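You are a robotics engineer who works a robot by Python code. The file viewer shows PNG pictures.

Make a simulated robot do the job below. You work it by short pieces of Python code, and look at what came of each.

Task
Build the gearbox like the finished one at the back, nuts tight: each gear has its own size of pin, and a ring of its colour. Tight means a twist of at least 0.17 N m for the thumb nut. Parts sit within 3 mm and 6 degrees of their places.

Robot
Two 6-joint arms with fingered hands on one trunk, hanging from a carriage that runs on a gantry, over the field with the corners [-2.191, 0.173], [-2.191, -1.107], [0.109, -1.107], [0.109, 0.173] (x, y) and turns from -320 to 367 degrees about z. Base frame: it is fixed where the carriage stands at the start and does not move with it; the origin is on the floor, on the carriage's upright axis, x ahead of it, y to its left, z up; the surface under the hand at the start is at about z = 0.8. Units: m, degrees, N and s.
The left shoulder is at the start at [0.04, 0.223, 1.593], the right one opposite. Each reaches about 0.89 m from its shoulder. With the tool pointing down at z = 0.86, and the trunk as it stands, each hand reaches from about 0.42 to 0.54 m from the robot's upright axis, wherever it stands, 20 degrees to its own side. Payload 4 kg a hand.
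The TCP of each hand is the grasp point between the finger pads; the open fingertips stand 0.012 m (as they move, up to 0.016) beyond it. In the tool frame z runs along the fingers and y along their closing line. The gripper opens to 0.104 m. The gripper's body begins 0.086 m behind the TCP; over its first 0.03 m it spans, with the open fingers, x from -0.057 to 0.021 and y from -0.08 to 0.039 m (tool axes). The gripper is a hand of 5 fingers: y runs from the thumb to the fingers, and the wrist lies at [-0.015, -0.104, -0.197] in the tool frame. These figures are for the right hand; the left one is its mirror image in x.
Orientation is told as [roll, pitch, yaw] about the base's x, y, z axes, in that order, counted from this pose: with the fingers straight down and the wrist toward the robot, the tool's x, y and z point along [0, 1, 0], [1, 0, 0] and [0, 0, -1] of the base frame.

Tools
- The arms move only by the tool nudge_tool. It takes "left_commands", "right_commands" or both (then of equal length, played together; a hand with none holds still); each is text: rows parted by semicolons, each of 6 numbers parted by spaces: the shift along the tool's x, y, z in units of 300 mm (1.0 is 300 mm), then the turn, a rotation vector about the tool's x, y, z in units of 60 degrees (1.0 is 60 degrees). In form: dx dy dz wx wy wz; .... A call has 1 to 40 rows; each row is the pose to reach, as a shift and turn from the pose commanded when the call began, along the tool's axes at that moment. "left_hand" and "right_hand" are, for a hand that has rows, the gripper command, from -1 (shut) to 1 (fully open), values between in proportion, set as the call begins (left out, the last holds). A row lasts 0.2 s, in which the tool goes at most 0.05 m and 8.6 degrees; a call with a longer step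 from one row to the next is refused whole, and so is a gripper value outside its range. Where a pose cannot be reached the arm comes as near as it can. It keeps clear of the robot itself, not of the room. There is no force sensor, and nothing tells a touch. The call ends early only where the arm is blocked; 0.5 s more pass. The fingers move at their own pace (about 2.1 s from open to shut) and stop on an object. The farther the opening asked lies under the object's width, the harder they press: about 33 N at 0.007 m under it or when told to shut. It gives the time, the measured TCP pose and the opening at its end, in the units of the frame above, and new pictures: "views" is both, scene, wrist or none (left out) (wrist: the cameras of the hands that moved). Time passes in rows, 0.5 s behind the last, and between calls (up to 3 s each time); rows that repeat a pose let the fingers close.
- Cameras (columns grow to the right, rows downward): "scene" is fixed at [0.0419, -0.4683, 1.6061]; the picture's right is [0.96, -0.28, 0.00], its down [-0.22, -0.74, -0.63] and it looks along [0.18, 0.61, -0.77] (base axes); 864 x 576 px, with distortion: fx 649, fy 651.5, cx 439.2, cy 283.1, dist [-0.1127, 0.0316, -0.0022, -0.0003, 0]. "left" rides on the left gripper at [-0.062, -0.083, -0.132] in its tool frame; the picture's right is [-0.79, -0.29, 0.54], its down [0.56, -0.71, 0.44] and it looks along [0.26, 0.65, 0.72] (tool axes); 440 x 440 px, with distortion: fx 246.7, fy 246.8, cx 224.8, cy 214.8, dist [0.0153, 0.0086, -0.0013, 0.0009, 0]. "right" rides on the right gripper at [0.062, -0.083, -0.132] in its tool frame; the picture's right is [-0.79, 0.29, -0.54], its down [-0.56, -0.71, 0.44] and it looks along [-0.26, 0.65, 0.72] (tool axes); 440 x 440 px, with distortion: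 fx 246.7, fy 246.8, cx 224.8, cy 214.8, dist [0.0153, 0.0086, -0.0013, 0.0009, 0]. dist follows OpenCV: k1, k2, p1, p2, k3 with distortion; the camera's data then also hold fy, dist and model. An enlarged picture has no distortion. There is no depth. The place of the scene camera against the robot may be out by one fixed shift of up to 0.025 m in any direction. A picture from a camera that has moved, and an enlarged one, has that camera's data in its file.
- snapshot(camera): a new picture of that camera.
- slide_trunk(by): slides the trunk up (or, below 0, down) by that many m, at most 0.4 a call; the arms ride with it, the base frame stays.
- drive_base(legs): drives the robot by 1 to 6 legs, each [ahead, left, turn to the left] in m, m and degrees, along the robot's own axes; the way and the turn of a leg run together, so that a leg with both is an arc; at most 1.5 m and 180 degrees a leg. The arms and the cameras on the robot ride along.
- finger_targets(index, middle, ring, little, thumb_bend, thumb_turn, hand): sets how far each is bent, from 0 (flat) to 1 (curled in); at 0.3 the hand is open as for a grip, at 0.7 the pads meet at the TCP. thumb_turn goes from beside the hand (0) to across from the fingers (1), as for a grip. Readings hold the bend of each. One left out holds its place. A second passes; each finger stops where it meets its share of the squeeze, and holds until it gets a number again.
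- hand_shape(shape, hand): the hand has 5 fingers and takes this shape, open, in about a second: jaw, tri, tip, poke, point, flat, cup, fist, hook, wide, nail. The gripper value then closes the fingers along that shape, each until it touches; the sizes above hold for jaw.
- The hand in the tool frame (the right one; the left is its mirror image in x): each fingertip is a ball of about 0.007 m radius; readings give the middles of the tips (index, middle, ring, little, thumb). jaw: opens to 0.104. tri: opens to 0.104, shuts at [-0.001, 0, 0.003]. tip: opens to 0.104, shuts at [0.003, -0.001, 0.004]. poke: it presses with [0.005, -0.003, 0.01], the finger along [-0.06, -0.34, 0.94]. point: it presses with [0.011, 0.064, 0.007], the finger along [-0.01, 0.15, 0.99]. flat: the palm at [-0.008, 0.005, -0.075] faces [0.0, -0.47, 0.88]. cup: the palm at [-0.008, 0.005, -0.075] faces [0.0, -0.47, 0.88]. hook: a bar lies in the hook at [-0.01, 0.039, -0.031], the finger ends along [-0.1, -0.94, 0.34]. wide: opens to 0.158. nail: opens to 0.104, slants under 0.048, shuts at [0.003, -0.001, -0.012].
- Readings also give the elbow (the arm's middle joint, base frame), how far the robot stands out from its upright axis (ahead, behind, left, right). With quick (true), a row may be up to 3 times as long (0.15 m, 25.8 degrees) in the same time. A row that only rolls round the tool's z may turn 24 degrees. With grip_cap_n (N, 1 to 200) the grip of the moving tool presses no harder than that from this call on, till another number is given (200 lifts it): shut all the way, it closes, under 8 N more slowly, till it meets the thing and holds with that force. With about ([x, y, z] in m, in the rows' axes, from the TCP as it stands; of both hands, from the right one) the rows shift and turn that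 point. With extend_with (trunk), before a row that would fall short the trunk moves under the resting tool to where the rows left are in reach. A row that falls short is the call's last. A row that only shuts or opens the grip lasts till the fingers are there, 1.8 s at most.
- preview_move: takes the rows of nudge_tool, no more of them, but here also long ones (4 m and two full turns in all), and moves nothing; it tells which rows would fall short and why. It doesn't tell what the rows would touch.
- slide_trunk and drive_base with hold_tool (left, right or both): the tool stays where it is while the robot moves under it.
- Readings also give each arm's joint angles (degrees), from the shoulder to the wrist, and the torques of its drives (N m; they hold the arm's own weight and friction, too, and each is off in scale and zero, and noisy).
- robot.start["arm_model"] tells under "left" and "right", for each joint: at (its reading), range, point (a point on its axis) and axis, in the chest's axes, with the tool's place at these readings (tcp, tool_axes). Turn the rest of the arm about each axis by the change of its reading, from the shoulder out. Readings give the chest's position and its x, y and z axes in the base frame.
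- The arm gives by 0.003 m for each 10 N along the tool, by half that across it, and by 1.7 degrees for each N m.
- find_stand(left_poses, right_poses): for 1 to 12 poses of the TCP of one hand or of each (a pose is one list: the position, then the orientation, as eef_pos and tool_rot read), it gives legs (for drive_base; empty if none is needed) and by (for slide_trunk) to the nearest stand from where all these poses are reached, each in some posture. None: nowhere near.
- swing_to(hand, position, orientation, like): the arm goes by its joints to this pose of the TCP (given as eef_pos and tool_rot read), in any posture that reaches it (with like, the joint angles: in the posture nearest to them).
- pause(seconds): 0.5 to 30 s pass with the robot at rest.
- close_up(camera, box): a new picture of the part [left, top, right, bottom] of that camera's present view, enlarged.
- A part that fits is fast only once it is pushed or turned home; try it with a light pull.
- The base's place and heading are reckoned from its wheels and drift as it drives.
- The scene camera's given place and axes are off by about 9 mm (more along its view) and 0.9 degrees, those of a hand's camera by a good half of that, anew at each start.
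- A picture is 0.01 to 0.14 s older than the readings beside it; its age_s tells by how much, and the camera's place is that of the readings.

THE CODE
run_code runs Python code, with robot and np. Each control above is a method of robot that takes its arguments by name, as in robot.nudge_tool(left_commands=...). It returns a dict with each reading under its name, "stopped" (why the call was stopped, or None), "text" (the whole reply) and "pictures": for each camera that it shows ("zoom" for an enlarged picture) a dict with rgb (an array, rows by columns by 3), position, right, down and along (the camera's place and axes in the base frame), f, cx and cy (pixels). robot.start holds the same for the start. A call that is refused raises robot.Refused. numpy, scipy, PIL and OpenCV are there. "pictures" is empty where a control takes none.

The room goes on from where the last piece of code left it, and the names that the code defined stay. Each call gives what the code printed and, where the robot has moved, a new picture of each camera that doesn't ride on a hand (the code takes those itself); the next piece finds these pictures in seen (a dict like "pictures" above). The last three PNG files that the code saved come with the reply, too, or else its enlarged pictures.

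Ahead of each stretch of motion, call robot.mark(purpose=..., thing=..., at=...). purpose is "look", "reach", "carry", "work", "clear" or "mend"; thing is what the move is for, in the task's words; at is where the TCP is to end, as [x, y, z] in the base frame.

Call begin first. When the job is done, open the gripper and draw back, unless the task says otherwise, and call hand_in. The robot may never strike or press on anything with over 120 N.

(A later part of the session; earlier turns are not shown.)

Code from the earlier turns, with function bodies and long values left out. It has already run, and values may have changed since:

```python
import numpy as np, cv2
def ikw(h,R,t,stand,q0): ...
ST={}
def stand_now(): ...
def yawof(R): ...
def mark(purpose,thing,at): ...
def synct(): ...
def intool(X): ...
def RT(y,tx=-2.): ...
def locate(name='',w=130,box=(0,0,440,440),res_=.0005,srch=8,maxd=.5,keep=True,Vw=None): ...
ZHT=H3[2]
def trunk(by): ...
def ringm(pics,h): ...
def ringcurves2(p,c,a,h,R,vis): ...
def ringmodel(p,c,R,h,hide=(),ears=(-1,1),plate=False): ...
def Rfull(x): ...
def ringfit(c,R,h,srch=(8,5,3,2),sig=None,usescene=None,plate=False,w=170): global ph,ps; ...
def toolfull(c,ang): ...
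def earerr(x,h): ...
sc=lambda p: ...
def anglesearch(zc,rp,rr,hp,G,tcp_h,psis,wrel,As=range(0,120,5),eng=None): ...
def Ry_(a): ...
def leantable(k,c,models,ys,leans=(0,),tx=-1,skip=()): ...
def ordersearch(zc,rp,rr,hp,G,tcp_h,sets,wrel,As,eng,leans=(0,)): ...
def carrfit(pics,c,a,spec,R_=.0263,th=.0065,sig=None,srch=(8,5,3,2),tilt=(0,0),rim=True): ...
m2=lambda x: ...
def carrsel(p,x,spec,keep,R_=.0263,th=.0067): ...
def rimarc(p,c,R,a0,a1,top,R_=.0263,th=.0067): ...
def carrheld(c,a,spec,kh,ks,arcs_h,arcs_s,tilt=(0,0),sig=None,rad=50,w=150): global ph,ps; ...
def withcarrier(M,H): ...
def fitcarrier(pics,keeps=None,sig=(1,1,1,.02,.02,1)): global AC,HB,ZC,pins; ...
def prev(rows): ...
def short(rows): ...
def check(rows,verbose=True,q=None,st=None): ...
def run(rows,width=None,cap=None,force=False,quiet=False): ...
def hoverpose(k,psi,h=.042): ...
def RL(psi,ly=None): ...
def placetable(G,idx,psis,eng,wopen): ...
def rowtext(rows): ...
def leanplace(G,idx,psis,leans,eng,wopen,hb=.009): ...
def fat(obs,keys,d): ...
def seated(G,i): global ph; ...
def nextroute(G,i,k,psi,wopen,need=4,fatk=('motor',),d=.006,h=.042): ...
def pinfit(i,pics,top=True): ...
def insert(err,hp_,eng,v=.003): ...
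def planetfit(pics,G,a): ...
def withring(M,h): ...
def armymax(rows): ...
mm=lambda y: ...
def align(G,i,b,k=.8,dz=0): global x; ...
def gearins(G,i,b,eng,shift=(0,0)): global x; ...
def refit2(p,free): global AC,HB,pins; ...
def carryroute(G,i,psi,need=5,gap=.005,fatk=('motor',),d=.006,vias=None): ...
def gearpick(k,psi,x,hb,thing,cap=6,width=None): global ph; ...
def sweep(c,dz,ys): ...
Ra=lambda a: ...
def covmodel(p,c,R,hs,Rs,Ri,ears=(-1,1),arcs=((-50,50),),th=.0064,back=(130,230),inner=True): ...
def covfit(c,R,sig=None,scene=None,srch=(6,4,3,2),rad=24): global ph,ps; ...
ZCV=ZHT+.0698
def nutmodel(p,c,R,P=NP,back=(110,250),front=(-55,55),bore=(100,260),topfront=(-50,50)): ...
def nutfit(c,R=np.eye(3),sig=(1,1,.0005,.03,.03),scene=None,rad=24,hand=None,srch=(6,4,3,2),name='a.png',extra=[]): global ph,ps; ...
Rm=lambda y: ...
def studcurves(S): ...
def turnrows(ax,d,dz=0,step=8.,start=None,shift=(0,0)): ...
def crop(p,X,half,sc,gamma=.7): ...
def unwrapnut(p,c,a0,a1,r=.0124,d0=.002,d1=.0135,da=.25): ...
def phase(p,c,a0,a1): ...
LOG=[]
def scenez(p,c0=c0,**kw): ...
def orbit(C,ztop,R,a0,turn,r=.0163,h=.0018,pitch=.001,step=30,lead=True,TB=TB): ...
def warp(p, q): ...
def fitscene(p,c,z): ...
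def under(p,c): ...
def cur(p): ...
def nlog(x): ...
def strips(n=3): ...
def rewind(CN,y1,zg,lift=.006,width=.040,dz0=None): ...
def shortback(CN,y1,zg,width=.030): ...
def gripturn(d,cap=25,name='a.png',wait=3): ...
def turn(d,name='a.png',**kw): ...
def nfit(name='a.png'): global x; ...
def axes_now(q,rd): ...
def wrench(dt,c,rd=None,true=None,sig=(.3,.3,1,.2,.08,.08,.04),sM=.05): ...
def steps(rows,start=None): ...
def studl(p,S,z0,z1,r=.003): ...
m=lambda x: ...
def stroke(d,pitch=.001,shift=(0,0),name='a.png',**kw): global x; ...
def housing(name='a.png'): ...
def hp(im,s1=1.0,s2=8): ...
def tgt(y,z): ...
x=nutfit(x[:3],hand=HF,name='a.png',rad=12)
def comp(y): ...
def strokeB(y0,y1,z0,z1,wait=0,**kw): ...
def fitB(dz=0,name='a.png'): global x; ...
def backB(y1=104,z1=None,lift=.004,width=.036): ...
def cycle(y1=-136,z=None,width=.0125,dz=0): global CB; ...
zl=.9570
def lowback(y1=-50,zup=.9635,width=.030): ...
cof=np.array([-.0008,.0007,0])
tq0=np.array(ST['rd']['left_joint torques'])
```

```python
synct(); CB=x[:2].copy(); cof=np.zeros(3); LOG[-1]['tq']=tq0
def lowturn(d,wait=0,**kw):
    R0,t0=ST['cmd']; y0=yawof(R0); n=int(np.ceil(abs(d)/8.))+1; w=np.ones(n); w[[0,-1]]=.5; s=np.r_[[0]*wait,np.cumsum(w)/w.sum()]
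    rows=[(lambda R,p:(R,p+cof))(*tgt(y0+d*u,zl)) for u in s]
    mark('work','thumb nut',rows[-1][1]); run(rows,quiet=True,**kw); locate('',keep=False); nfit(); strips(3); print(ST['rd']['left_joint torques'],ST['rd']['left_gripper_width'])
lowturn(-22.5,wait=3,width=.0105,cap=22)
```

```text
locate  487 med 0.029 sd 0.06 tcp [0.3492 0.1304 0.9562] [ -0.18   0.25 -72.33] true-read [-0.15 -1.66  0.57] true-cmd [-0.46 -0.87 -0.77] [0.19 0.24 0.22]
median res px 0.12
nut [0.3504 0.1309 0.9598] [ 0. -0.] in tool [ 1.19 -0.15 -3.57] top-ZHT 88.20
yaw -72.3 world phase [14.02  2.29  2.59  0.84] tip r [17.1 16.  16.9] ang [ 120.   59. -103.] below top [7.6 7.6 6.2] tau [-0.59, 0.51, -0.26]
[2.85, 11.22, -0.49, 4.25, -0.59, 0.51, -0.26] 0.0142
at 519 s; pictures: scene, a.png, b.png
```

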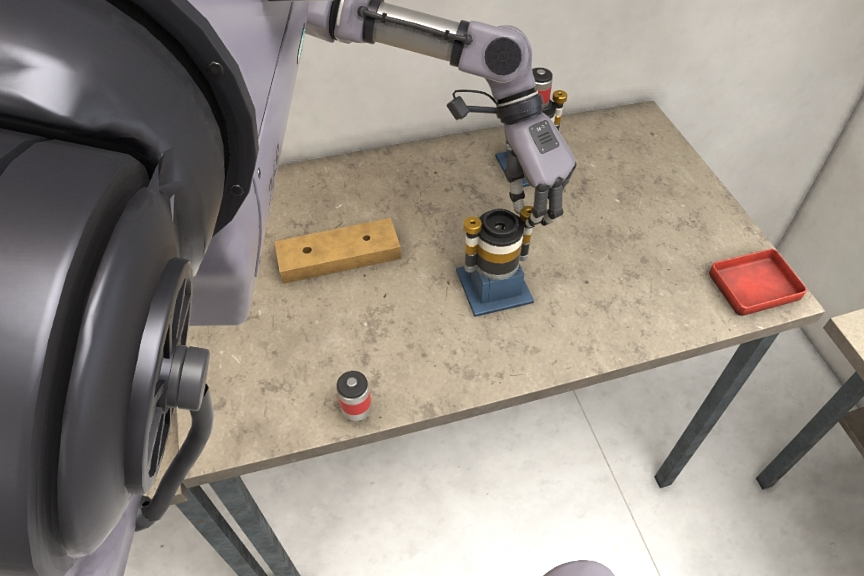

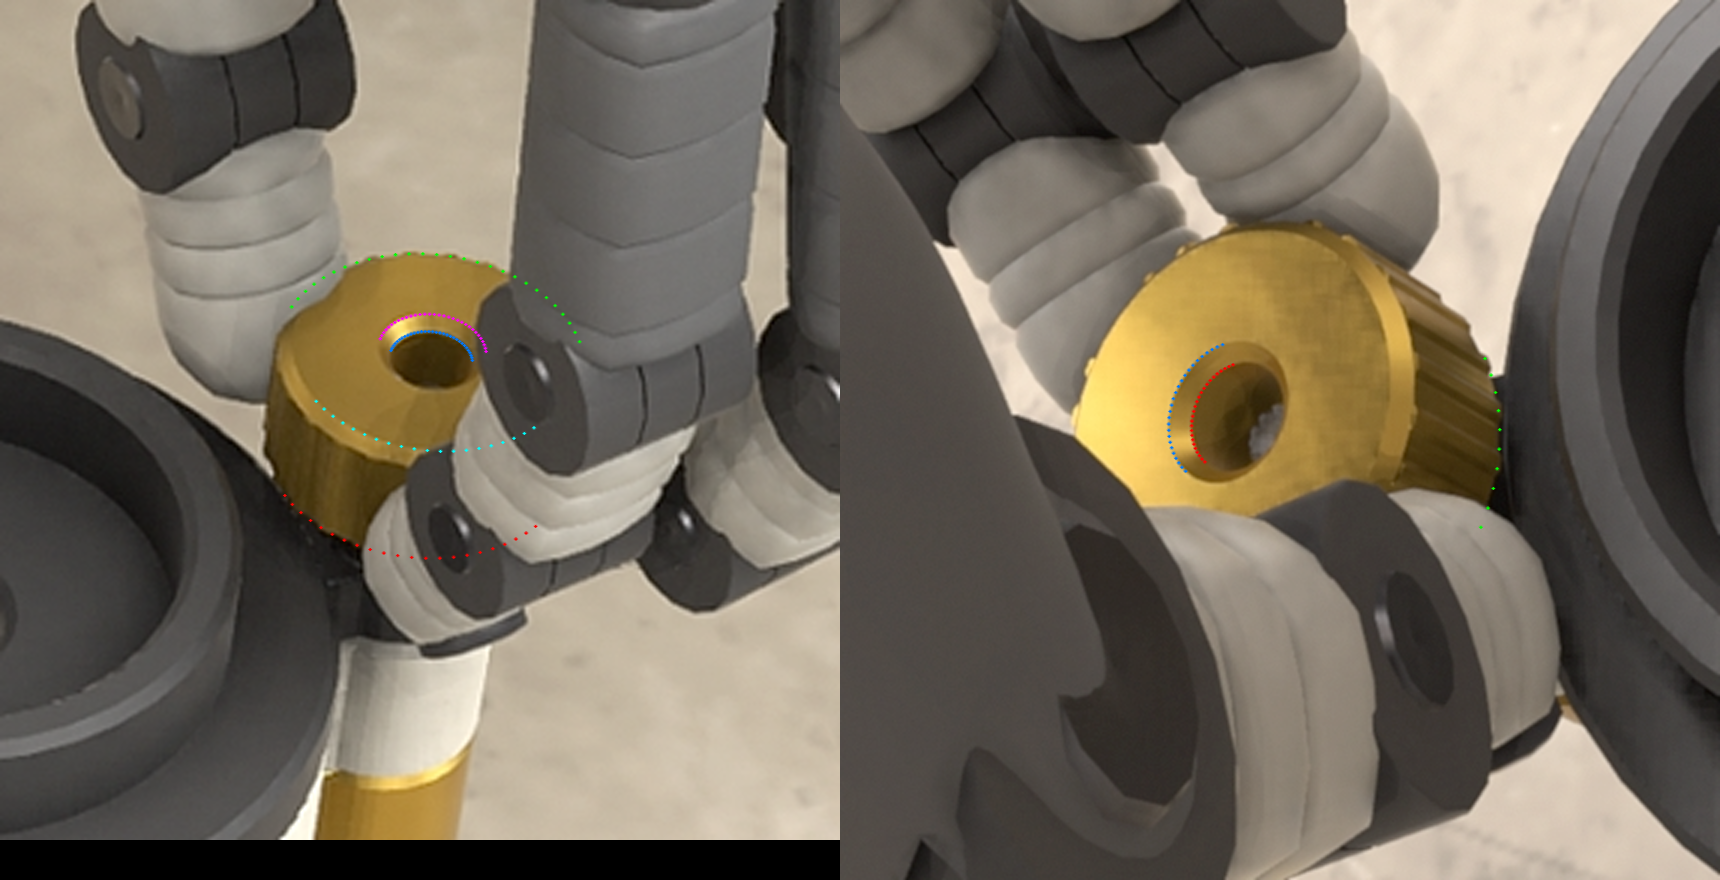

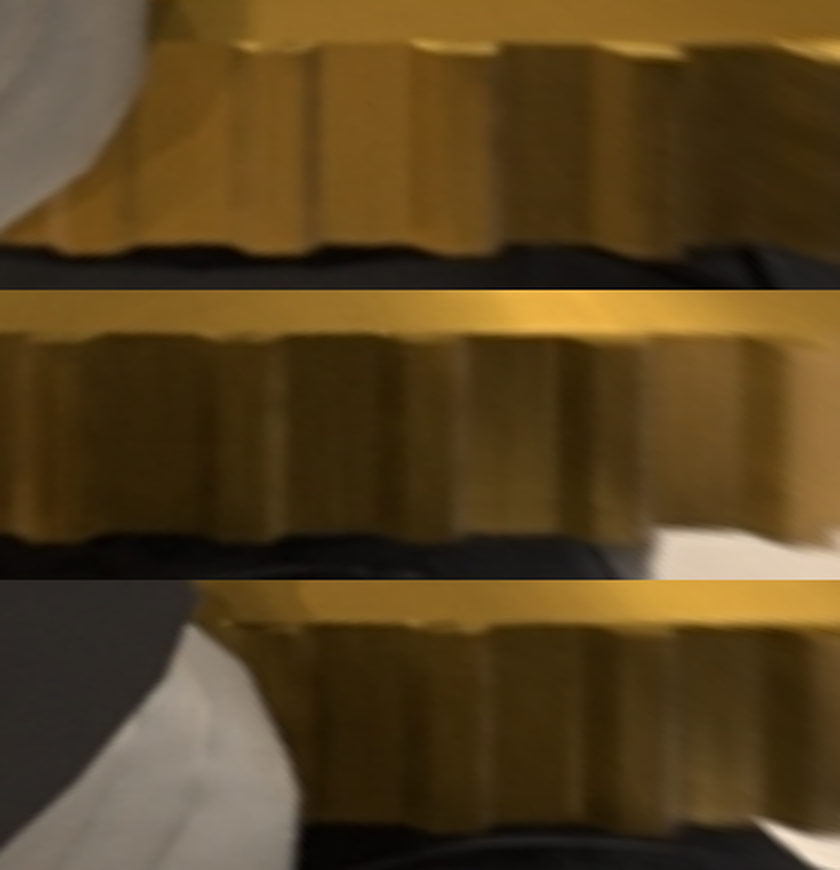

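```python
lowturn(-12)
```

```text
locate  539 med 0.028 sd 0.06 tcp [0.3485 0.1306 0.9562] [ -0.43   0.1  -84.13] true-read [ 1.09 -1.32 -0.03] true-cmd [-1.31 -0.73 -0.82] [0.05 0.44 0.42]
median res px 0.15
nut [0.3503 0.1309 0.9598] [ 0.   -0.01] in tool [ 1.84 -0.07 -3.64] top-ZHT 88.20
yaw -84.1 world phase [1.04 2.56 2.72 0.97] tip r [17.  17.  16.1] ang [ 125.   63. -106.] below top [8.1 7.5 6.1] tau [-0.4, 0.61, -0.33]
[4.64, 11.59, -0.37, 5.04, -0.4, 0.61, -0.33] 0.0147
at 520 s; pictures: scene, a.png, b.png
```

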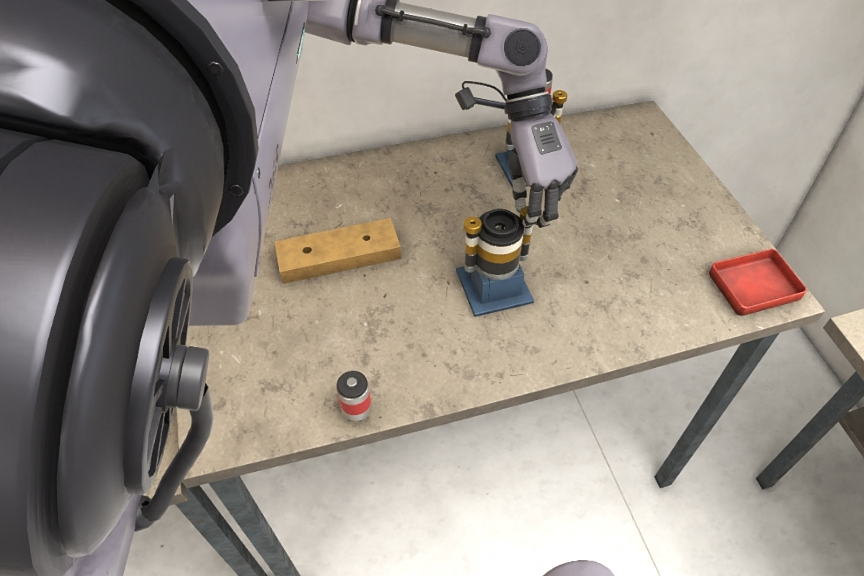

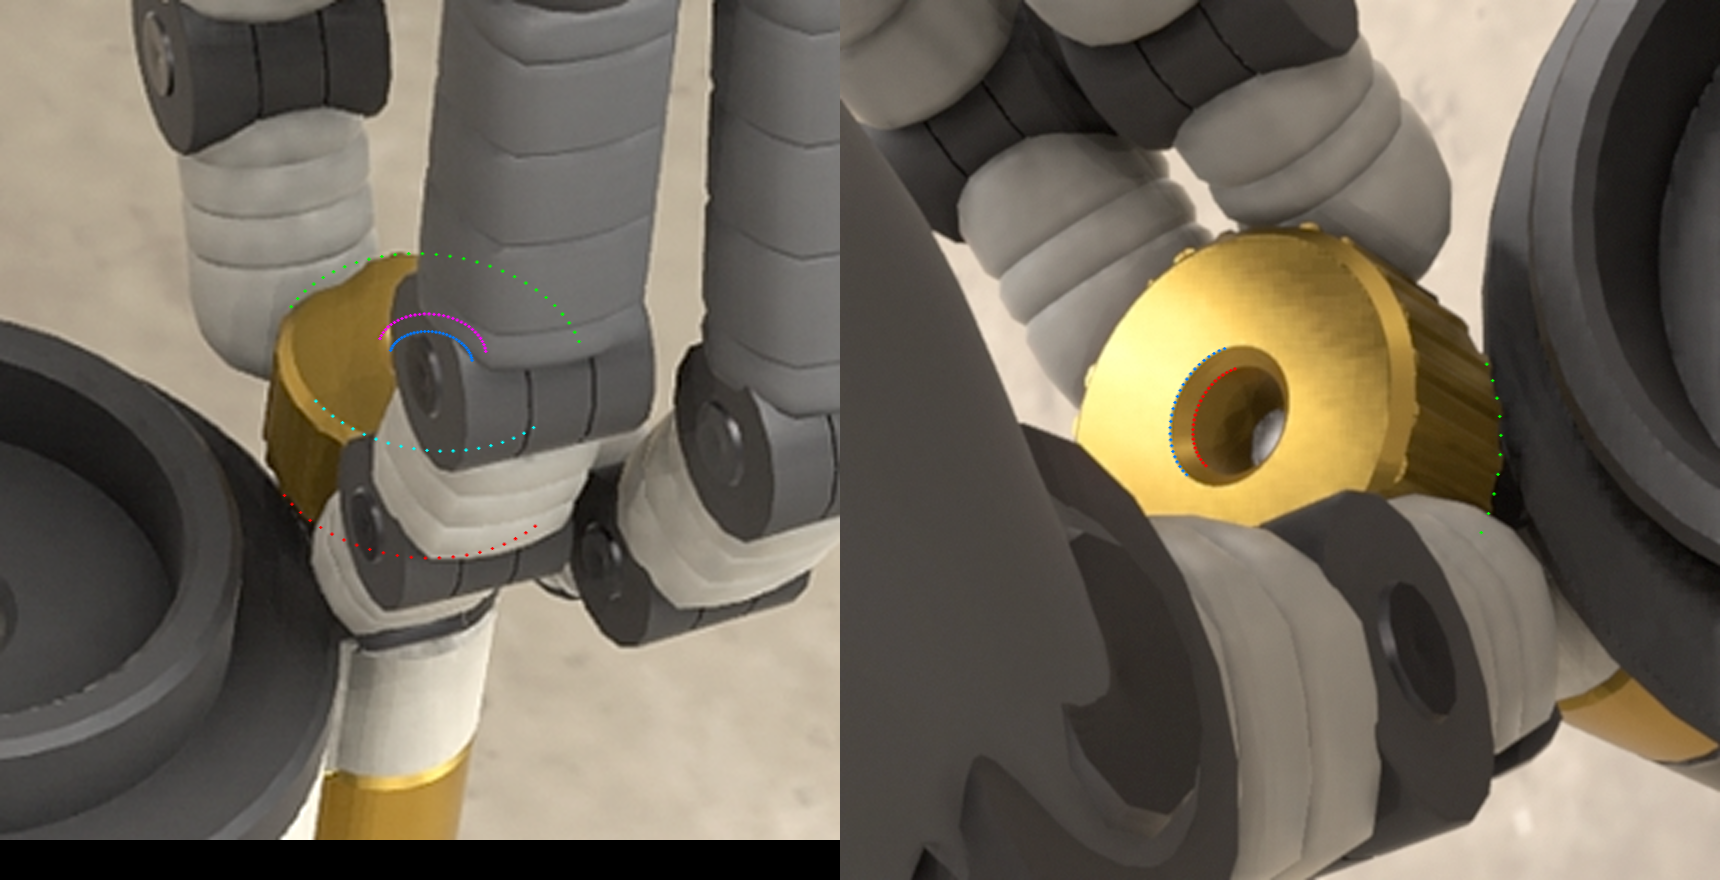

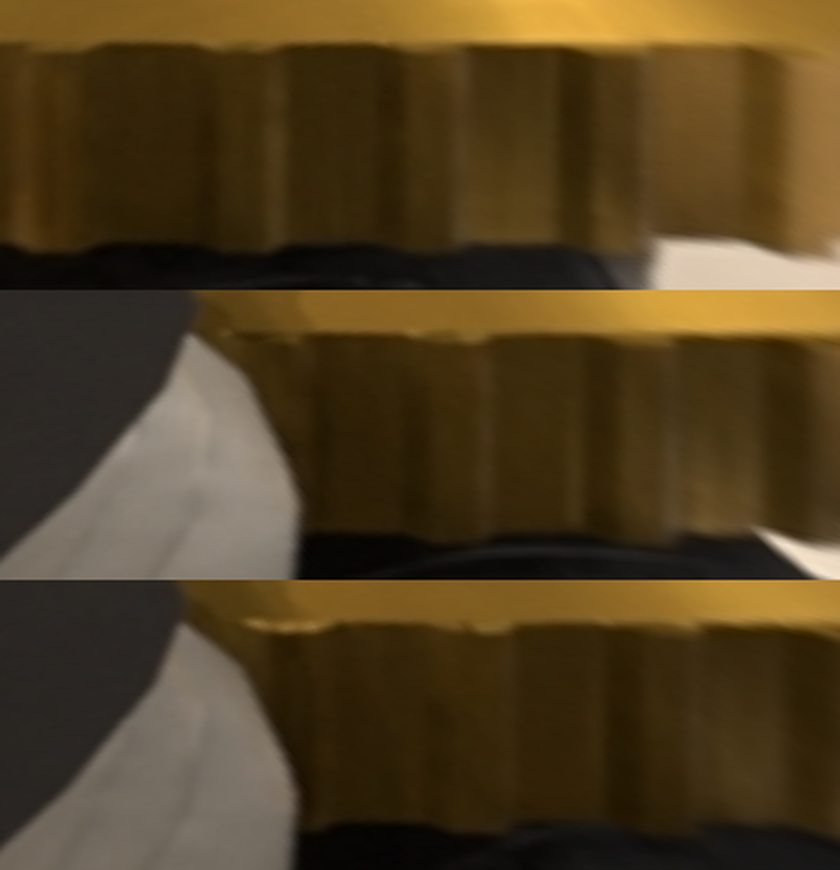

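```python
lowturn(-12)
```

```text
locate  545 med 0.027 sd 0.05 tcp [0.3496 0.131  0.9565] [ -0.05  -0.21 -96.14] true-read [ 0.8  -1.48 -0.03] true-cmd [-0.31 -0.44 -0.54] [-0.2   0.08  0.41]
median res px 0.17
nut [0.3503 0.131  0.9598] [-0.   -0.01] in tool [ 0.74  0.01 -3.33] top-ZHT 88.20
yaw -96.1 world phase [13.06  1.83  5.3   0.22] tip r [16.6 17.4 16.3] ang [116.  56. -81.] below top [8.7 6.7 5.5] tau [-0.2, -0.15, -0.17]
[4.79, 10.56, -0.32, 4.16, -0.2, -0.15, -0.17] 0.0139
at 521 s; pictures: scene, a.png, b.png
```

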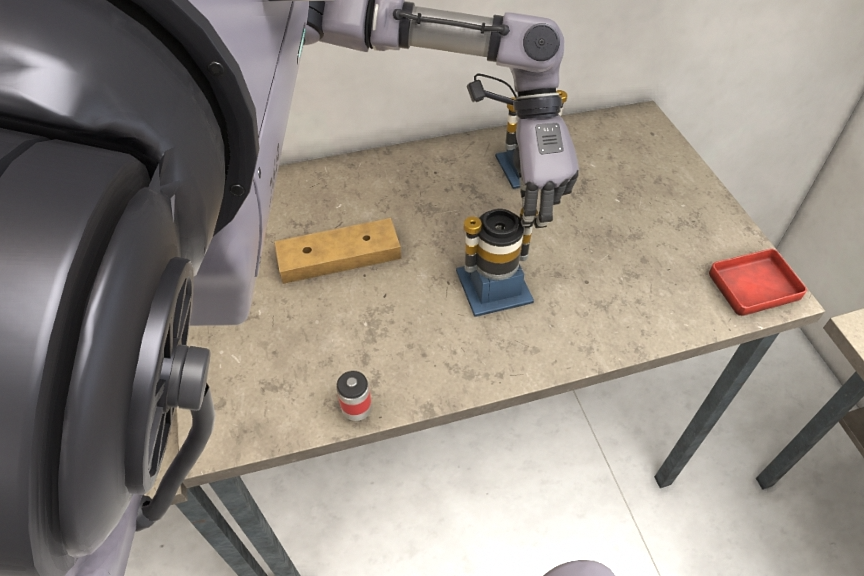

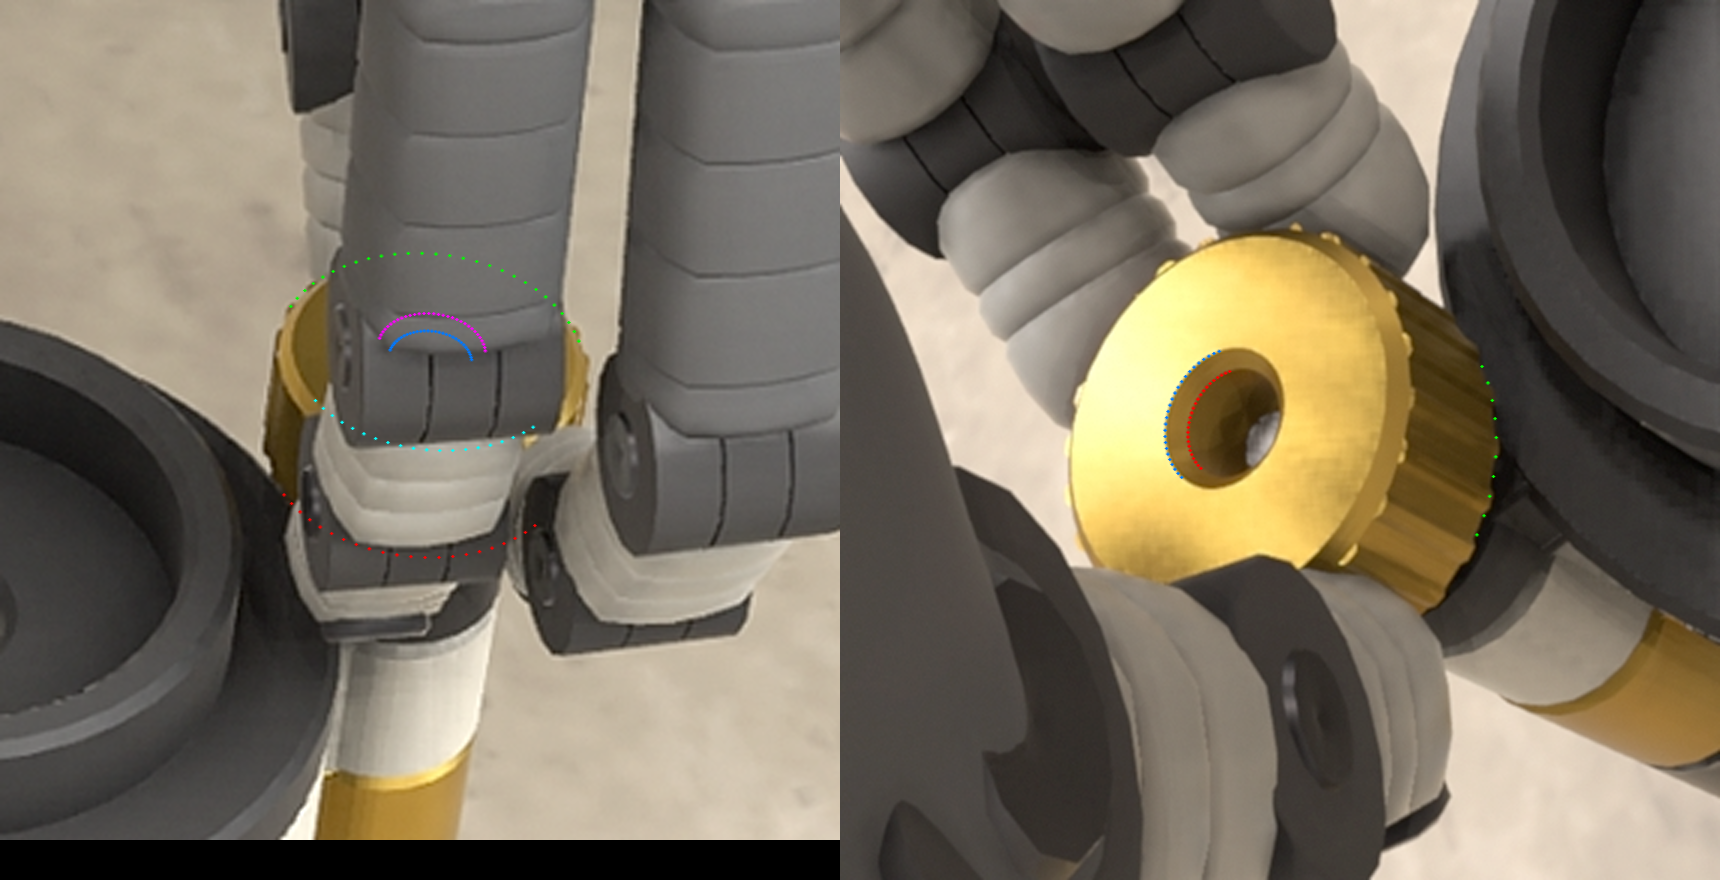

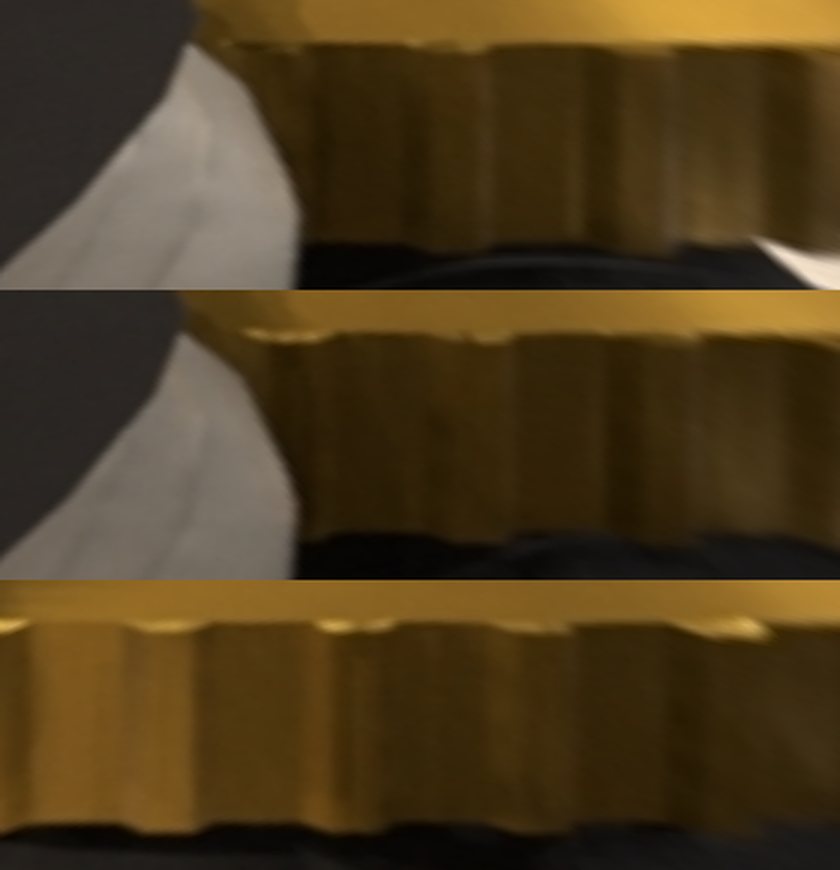

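```python
lowback(zup=.9590); nfit(); tq0=np.array(ST['rd']['left_joint torques']); print(tq0)
```

```text
locate  391 med 0.028 sd 0.07 tcp [0.3498 0.1312 0.9568] [  0.16   0.34 -49.94] true-read [ 0.32 -1.37  0.73] true-cmd [ 0.16  0.24 -0.22] [0.36 0.09 0.06]
median res px 0.05
nut [0.3502 0.1308 0.9598] [0. 0.] in tool [ 0.1   0.56 -3.03] top-ZHT 88.20
yaw -49.9 world phase [4.74 2.53 2.4  1.8 ] tip r [23.4 24.1 23.1] ang [111.  64. -90.] below top [7.2 6.7 6.2] tau [-0.69, 0.51, -0.11]
[ 1.74  8.45 -0.45  4.73 -0.69  0.51 -0.11]
at 524 s; pictures: scene, a.png
```

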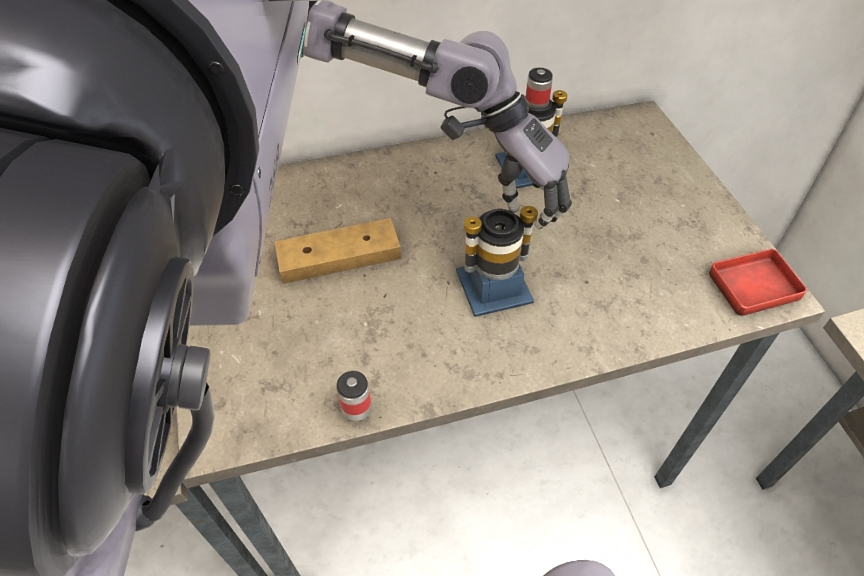

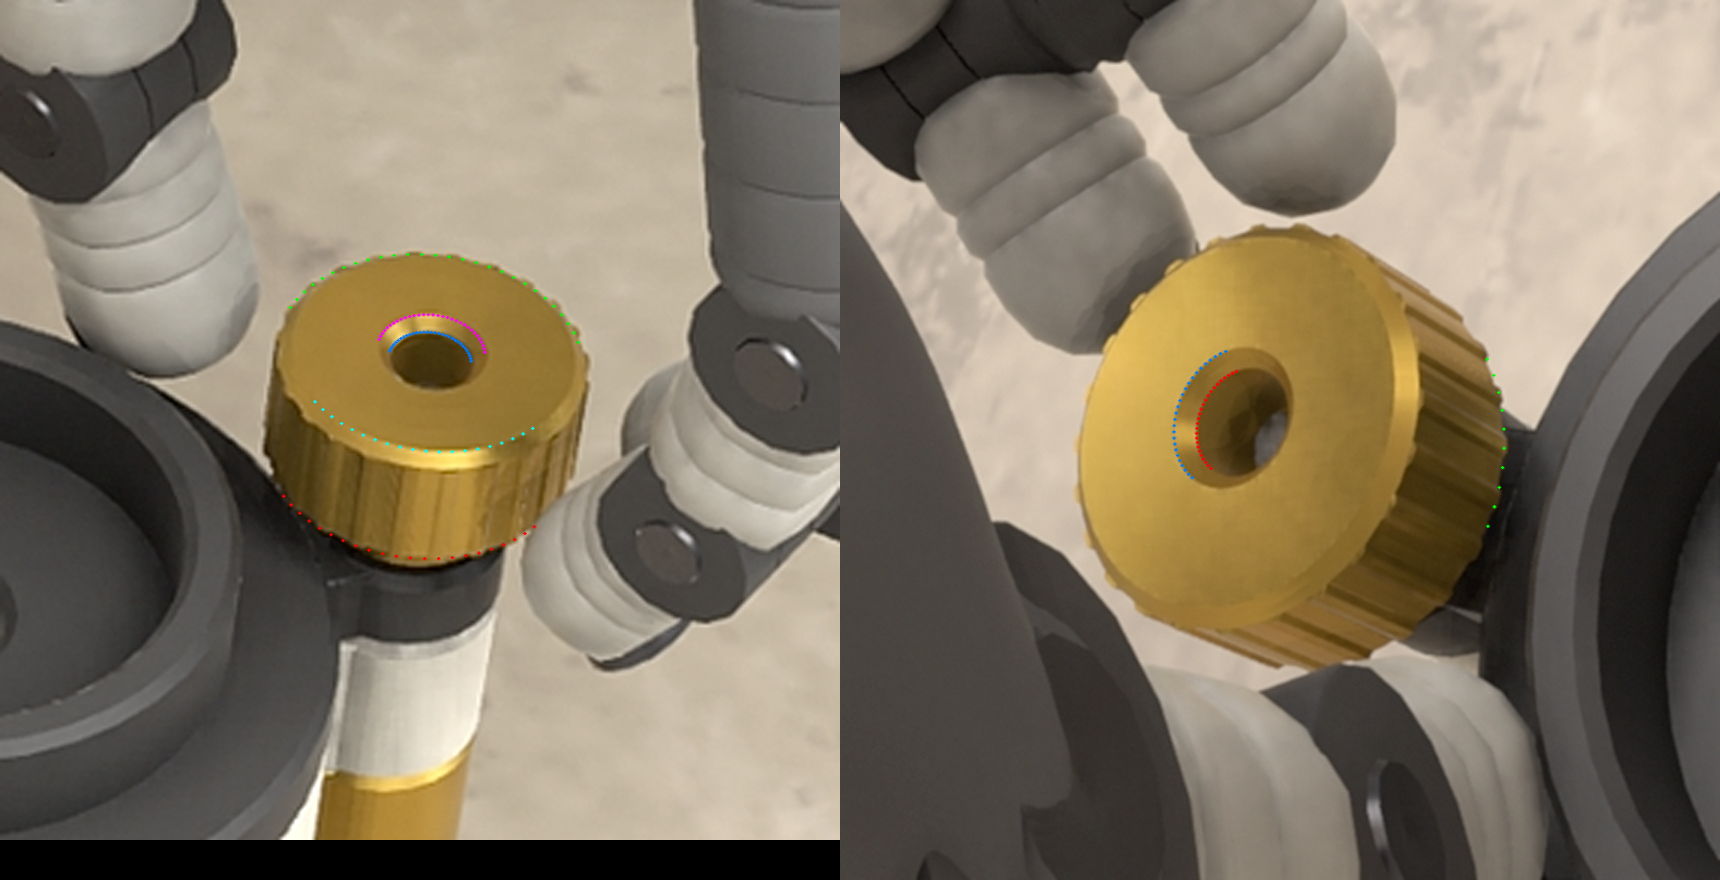

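```python
synct(); CB=x[:2].copy(); zl=.9575; lowturn(-21,wait=4,width=.0075,cap=28)
```

```text
locate  476 med 0.028 sd 0.06 tcp [0.3511 0.1311 0.9567] [  0.19  -0.25 -70.91] true-read [ 0.43 -0.84 -0.35] true-cmd [ 1.5  -0.08 -0.82] [-0.17 -0.26  0.03]
median res px 0.10
nut [0.3505 0.1299 0.9598] [ 0.   -0.01] in tool [-0.95  0.91 -3.11] top-ZHT 88.20
yaw -70.9 world phase [12.53  1.49  7.12  0.8 ] tip r [16.3 17.5 14.8] ang [ 112.   51. -100.] below top [6.9 7.4 5.1] tau [0.57, -0.32, -0.06]
[1.98, 9.88, -0.41, 5.21, 0.57, -0.32, -0.06] 0.0145
at 526 s; pictures: scene, a.png, b.png
```

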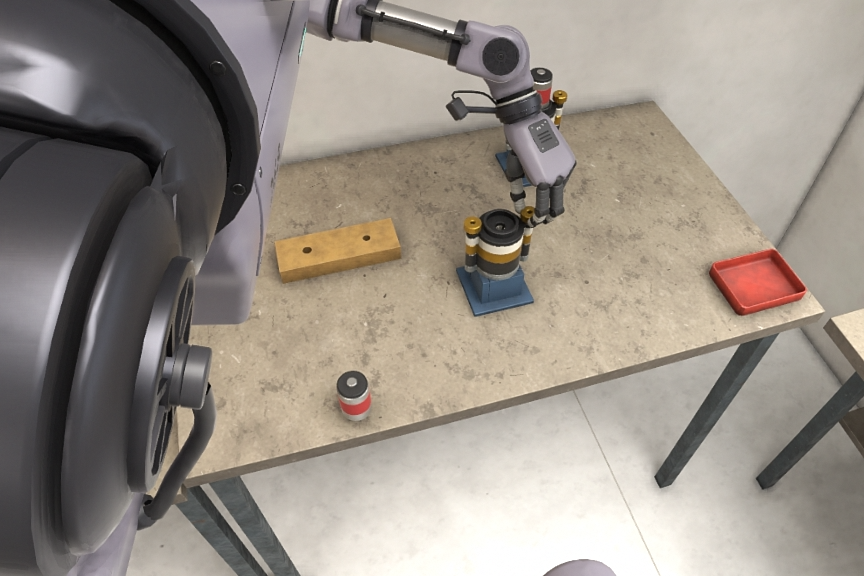

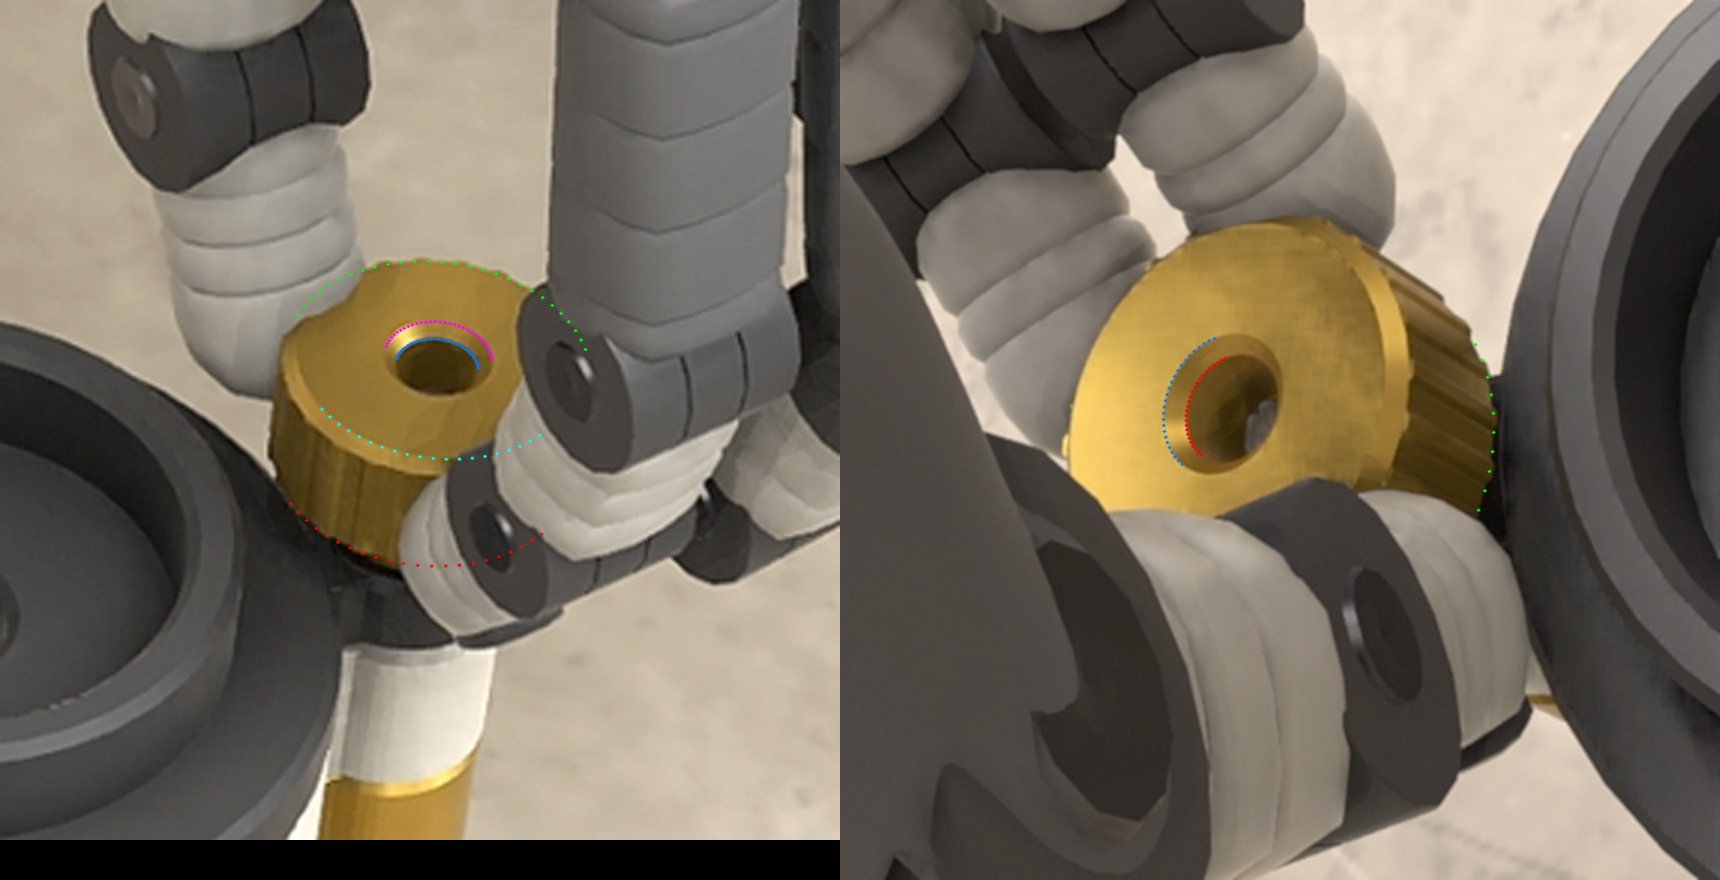

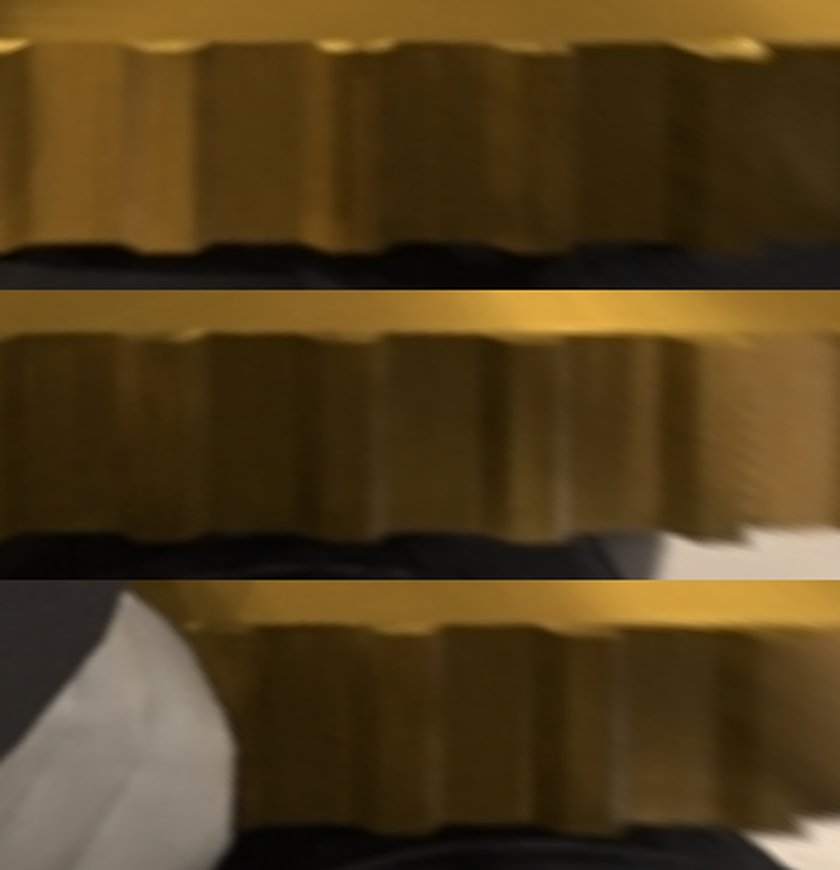

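```python
def qof(p,y,tx):
    q=np.array([-39,39,117,52,-41,-36.]); st=stand_now()
    for yy in np.linspace(-40,y,15): q=ikw('left',RT(yy,tx),np.array(p),st,q)[0]
    return np.array([q[0],q[1],0,q[2],q[3],q[4],q[5]])
pa=[.2648,.131]; pb=[.3505,.131]
U=[(pa+[.9673],89.6,-1.6,[1.64,.37,5.8,-1.73,-.06,-.04]),(pa+[.9642],89.6,-1.6,[1.46,.5,5.82,-1.85,-.13,-.07]),(pa+[.963],104,-1.6,[2.73,-.03,5.88,-1.67,-.31,-.12]),
(pa+[.959],-76,-2,[.07,8.9,4.01,-.41,.3,-.04]),(pa+[.957],-75,-2,[-.41,8.41,4.13,-.39,.42,-.11]),(pa+[.957],-75,-2,[-.32,9.29,4.22,-.28,.41,-.11]),(pa+[.957],-75,-2,[-.46,9.32,4.13,-.43,.43,-.05]),
(pa+[.9597],-138.4,-2,[3.42,9.57,4.81,0,-.11,-.1]),(pb+[.968],98,-2.2,[5.68,1.67,5.64,-1.66,-.15,-.04]),([.3409,.12,.9804],-137.4,0,[7.09,9.31,4.47,-.14,-.31,-.09])]
U+=[(pb+[.961],104,0,v) for v in ([6.38,1.89,5.44,-1.53,-.33,-.12],[5.75,.85,5.83,-1.51,-.17,-.08],[6.24,1.84,5.39,-1.58,-.33,-.12],[6.48,1.92,5.6,-1.57,-.32,-.09],[6.15,1.88,5.58,-1.63,-.28,-.12])]
U+=[(pb+[.957],-50,0,v) for v in ([1.7,8.81,5.04,-.79,.56,-.05],[1.74,8.45,4.73,-.69,.51,-.11])]
K6=[0,1,3,4,5,6]; SIG=np.array([.25,.35,.15,.06,.06,.03])
def regress(p,y,tx):
    q=qof(p,y,tx); P,A=axes_now(q,ST['rd']); R=RT(y,tx); g=np.array([0,0,1.]); cols=[]
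    col=lambda X,last:np.array([A[j]@np.cross(X-P[j],g) if j<=last else 0 for j in K6])
    cols+=[col(R@np.array([0,-.05,-.12]),6),np.array([A[j]@np.cross(R[:,0]*.01,g) for j in K6]),np.array([A[j]@np.cross(R[:,1]*.01,g) for j in K6])]
    cols+=[col(P[5],4),col(P[3],1),col(P[4],3)]
    return np.c_[np.array(cols).T,np.eye(6)],P,A
X_=np.vstack([regress(*u[:3])[0]/SIG[:,None] for u in U]); b_=np.concatenate([np.array(u[3])/SIG for u in U])
TH=np.linalg.lstsq(X_,b_,rcond=None)[0]; print(np.round(TH,2),'rms',np.round((X_@TH-b_).reshape(-1,6).std(0),2))
def twist(p,y,tx,tq,off=(0,0,0),label=''):
    X,P,A=regress(p,y,tx); tq=np.array(tq); tq=tq[K6] if len(tq)==7 else tq; dt=tq-X@TH; r=RT(y,tx)@np.array([off[0]*1e-3,off[1]*1e-3,.003])
    J=np.c_[np.cross(A,r-P),A][K6]; M=np.r_[J/SIG[:,None],[[0,0,0,1/.05,0,0],[0,0,0,0,1/.05,0]]]; b=np.r_[dt/SIG,0,0]
    w=np.linalg.lstsq(M,b,rcond=None)[0]; print(label,'F',np.round(w[:3],1),'Mz %.3f +- %.3f'%(w[5],np.sqrt(np.linalg.inv(M.T@M)[5,5])),'chi',np.round(np.linalg.norm(M@w-b),1))
for lab,a in [('A run -97',(pa+[.957],-97.4,-2,[2.23,9.12,5.64,.7,.5,-.04])),('A -136',(pa+[.957],-136,-2,[4.5,8.06,5.66,.73,-.3,-.14])),('A -112',(pa+[.957],-112,-2,[3.47,9.11,5.04,.5,.47,-.2])),('A -136b',(pa+[.957],-135.6,-2,[4.29,7.84,5.18,.57,-.08,-.22])),
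 ('A -96',(pa+[.957],-96.4,-2,[.33,8.89,4.35,.62,-.36,0])),('A -120',(pa+[.957],-120,-2,[1.13,9.63,3.85,.16,-.21,-.17])),('A -139',(pa+[.957],-138.6,-2,[2.46,9,4.18,.19,-.95,-.15])),('A 6N',(pa+[.957],-97.3,-2,[1.3,9.41,4.13,.2,.06,-.12])),
 ('A 18N -109',(pa+[.958],-109.2,-2,[2.33,10.41,4.04,.13,-.14,-.24])),('A -129',(pa+[.958],-129.5,-2,[4.56,7.88,5.28,.63,.49,-.42],(1.5,0))),('A end',(pa+[.958],-137.7,-2,[5.12,7.81,5.41,.49,.51,-.45],(2.7,0))),
 ('B -128',(pb+[.96],-128.4,0,[4.41,9.93,3.41,-.74,-1.13,0],(-1.2,.4))),('B -72',(pb+[.956],-72.3,0,[2.85,11.22,4.25,-.59,.51,-.26],(1.2,0))),('B -84',(pb+[.956],-84.1,0,[4.64,11.59,5.04,-.4,.61,-.33],(1.8,0))),('B -96',(pb+[.956],-96.1,0,[4.79,10.56,4.16,-.2,-.15,-.17],(.7,0))),('B now',(pb+[.957],-70.9,0,[1.98,9.88,5.21,.57,-.32,-.06],(-1,.9)))]: twist(*a,label=lab)
```

```text
[  39.99   55.15 -143.85  -26.06   11.88   22.17   -0.05    0.68   -0.53   -0.18   -0.02   -0.11] rms [1.31 1.17 1.23 1.23 1.3  1.02]
A run -97 F [ 0.3 -3.8  1.4] Mz 0.034 +- 0.045 chi 0.7
A -136 F [-0.6 -2.9  3.3] Mz -0.077 +- 0.046 chi 2.0
A -112 F [ 1.4 -3.2 -0.4] Mz -0.062 +- 0.045 chi 1.2
A -136b F [ 0.  -3.   0.5] Mz -0.119 +- 0.045 chi 2.0
A -96 F [-2.7 -2.2 -0.7] Mz -0.039 +- 0.045 chi 1.5
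A -120 F [-1.3 -1.1 -3.3] Mz -0.098 +- 0.045 chi 2.4
A -139 F [-2.7 -0.   0.1] Mz -0.195 +- 0.046 chi 1.7
A 6N F [-0.4 -1.5 -1.3] Mz -0.064 +- 0.045 chi 1.0
A 18N -109 F [-0.1 -0.4 -0.3] Mz -0.194 +- 0.045 chi 2.8
A -129 F [ 1.8 -4.5 -1.8] Mz -0.245 +- 0.045 chi 1.5
A end F [ 2.3 -4.1 -1.6] Mz -0.244 +- 0.046 chi 1.1
B -128 F [-3.2  2.8 -2. ] Mz -0.072 +- 0.043 chi 1.9
B -72 F [ 1.   0.4 -1.1] Mz -0.131 +- 0.045 chi 2.5
B -84 F [ 1.9 -0.2  0.6] Mz -0.205 +- 0.044 chi 2.4
B -96 F [-0.4  0.3 -0.4] Mz -0.133 +- 0.043 chi 2.5
B now F [-3.7 -2.6  0.8] Mz -0.205 +- 0.045 chi 3.5
at 526 s; pictures: none, as the robot has not moved
```

```python
def tw():
    R,t=ST['true']; c=intool(x[:3])*1e3; twist(list(t),yawof(R),0,ST['rd']['left_joint torques'],c[:2],'twist')
lowturn(-12); tw()
```

```text
locate  538 med 0.028 sd 0.06 tcp [0.3509 0.1312 0.9569] [  0.12  -0.21 -82.41] true-read [-0.41 -1.02  0.65] true-cmd [ 1.18 -0.08 -0.57] [-0.19 -0.14  0.53]
median res px 0.11
nut [0.3504 0.1299 0.9598] [ 0.   -0.01] in tool [-0.59  1.2  -2.87] top-ZHT 88.20
yaw -82.4 world phase [12.17  1.27  6.15  1.01] tip r [16.2 17.1 15.4] ang [114.  52. -96.] below top [6.7 7.2 4.9] tau [0.68, -0.68, -0.12]
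[1.88, 10.32, -0.45, 5.56, 0.68, -0.68, -0.12] 0.0143
twist F [-4.8 -1.9  2.6] Mz -0.295 +- 0.044 chi 2.3
at 526 s; pictures: scene, a.png, b.png
```

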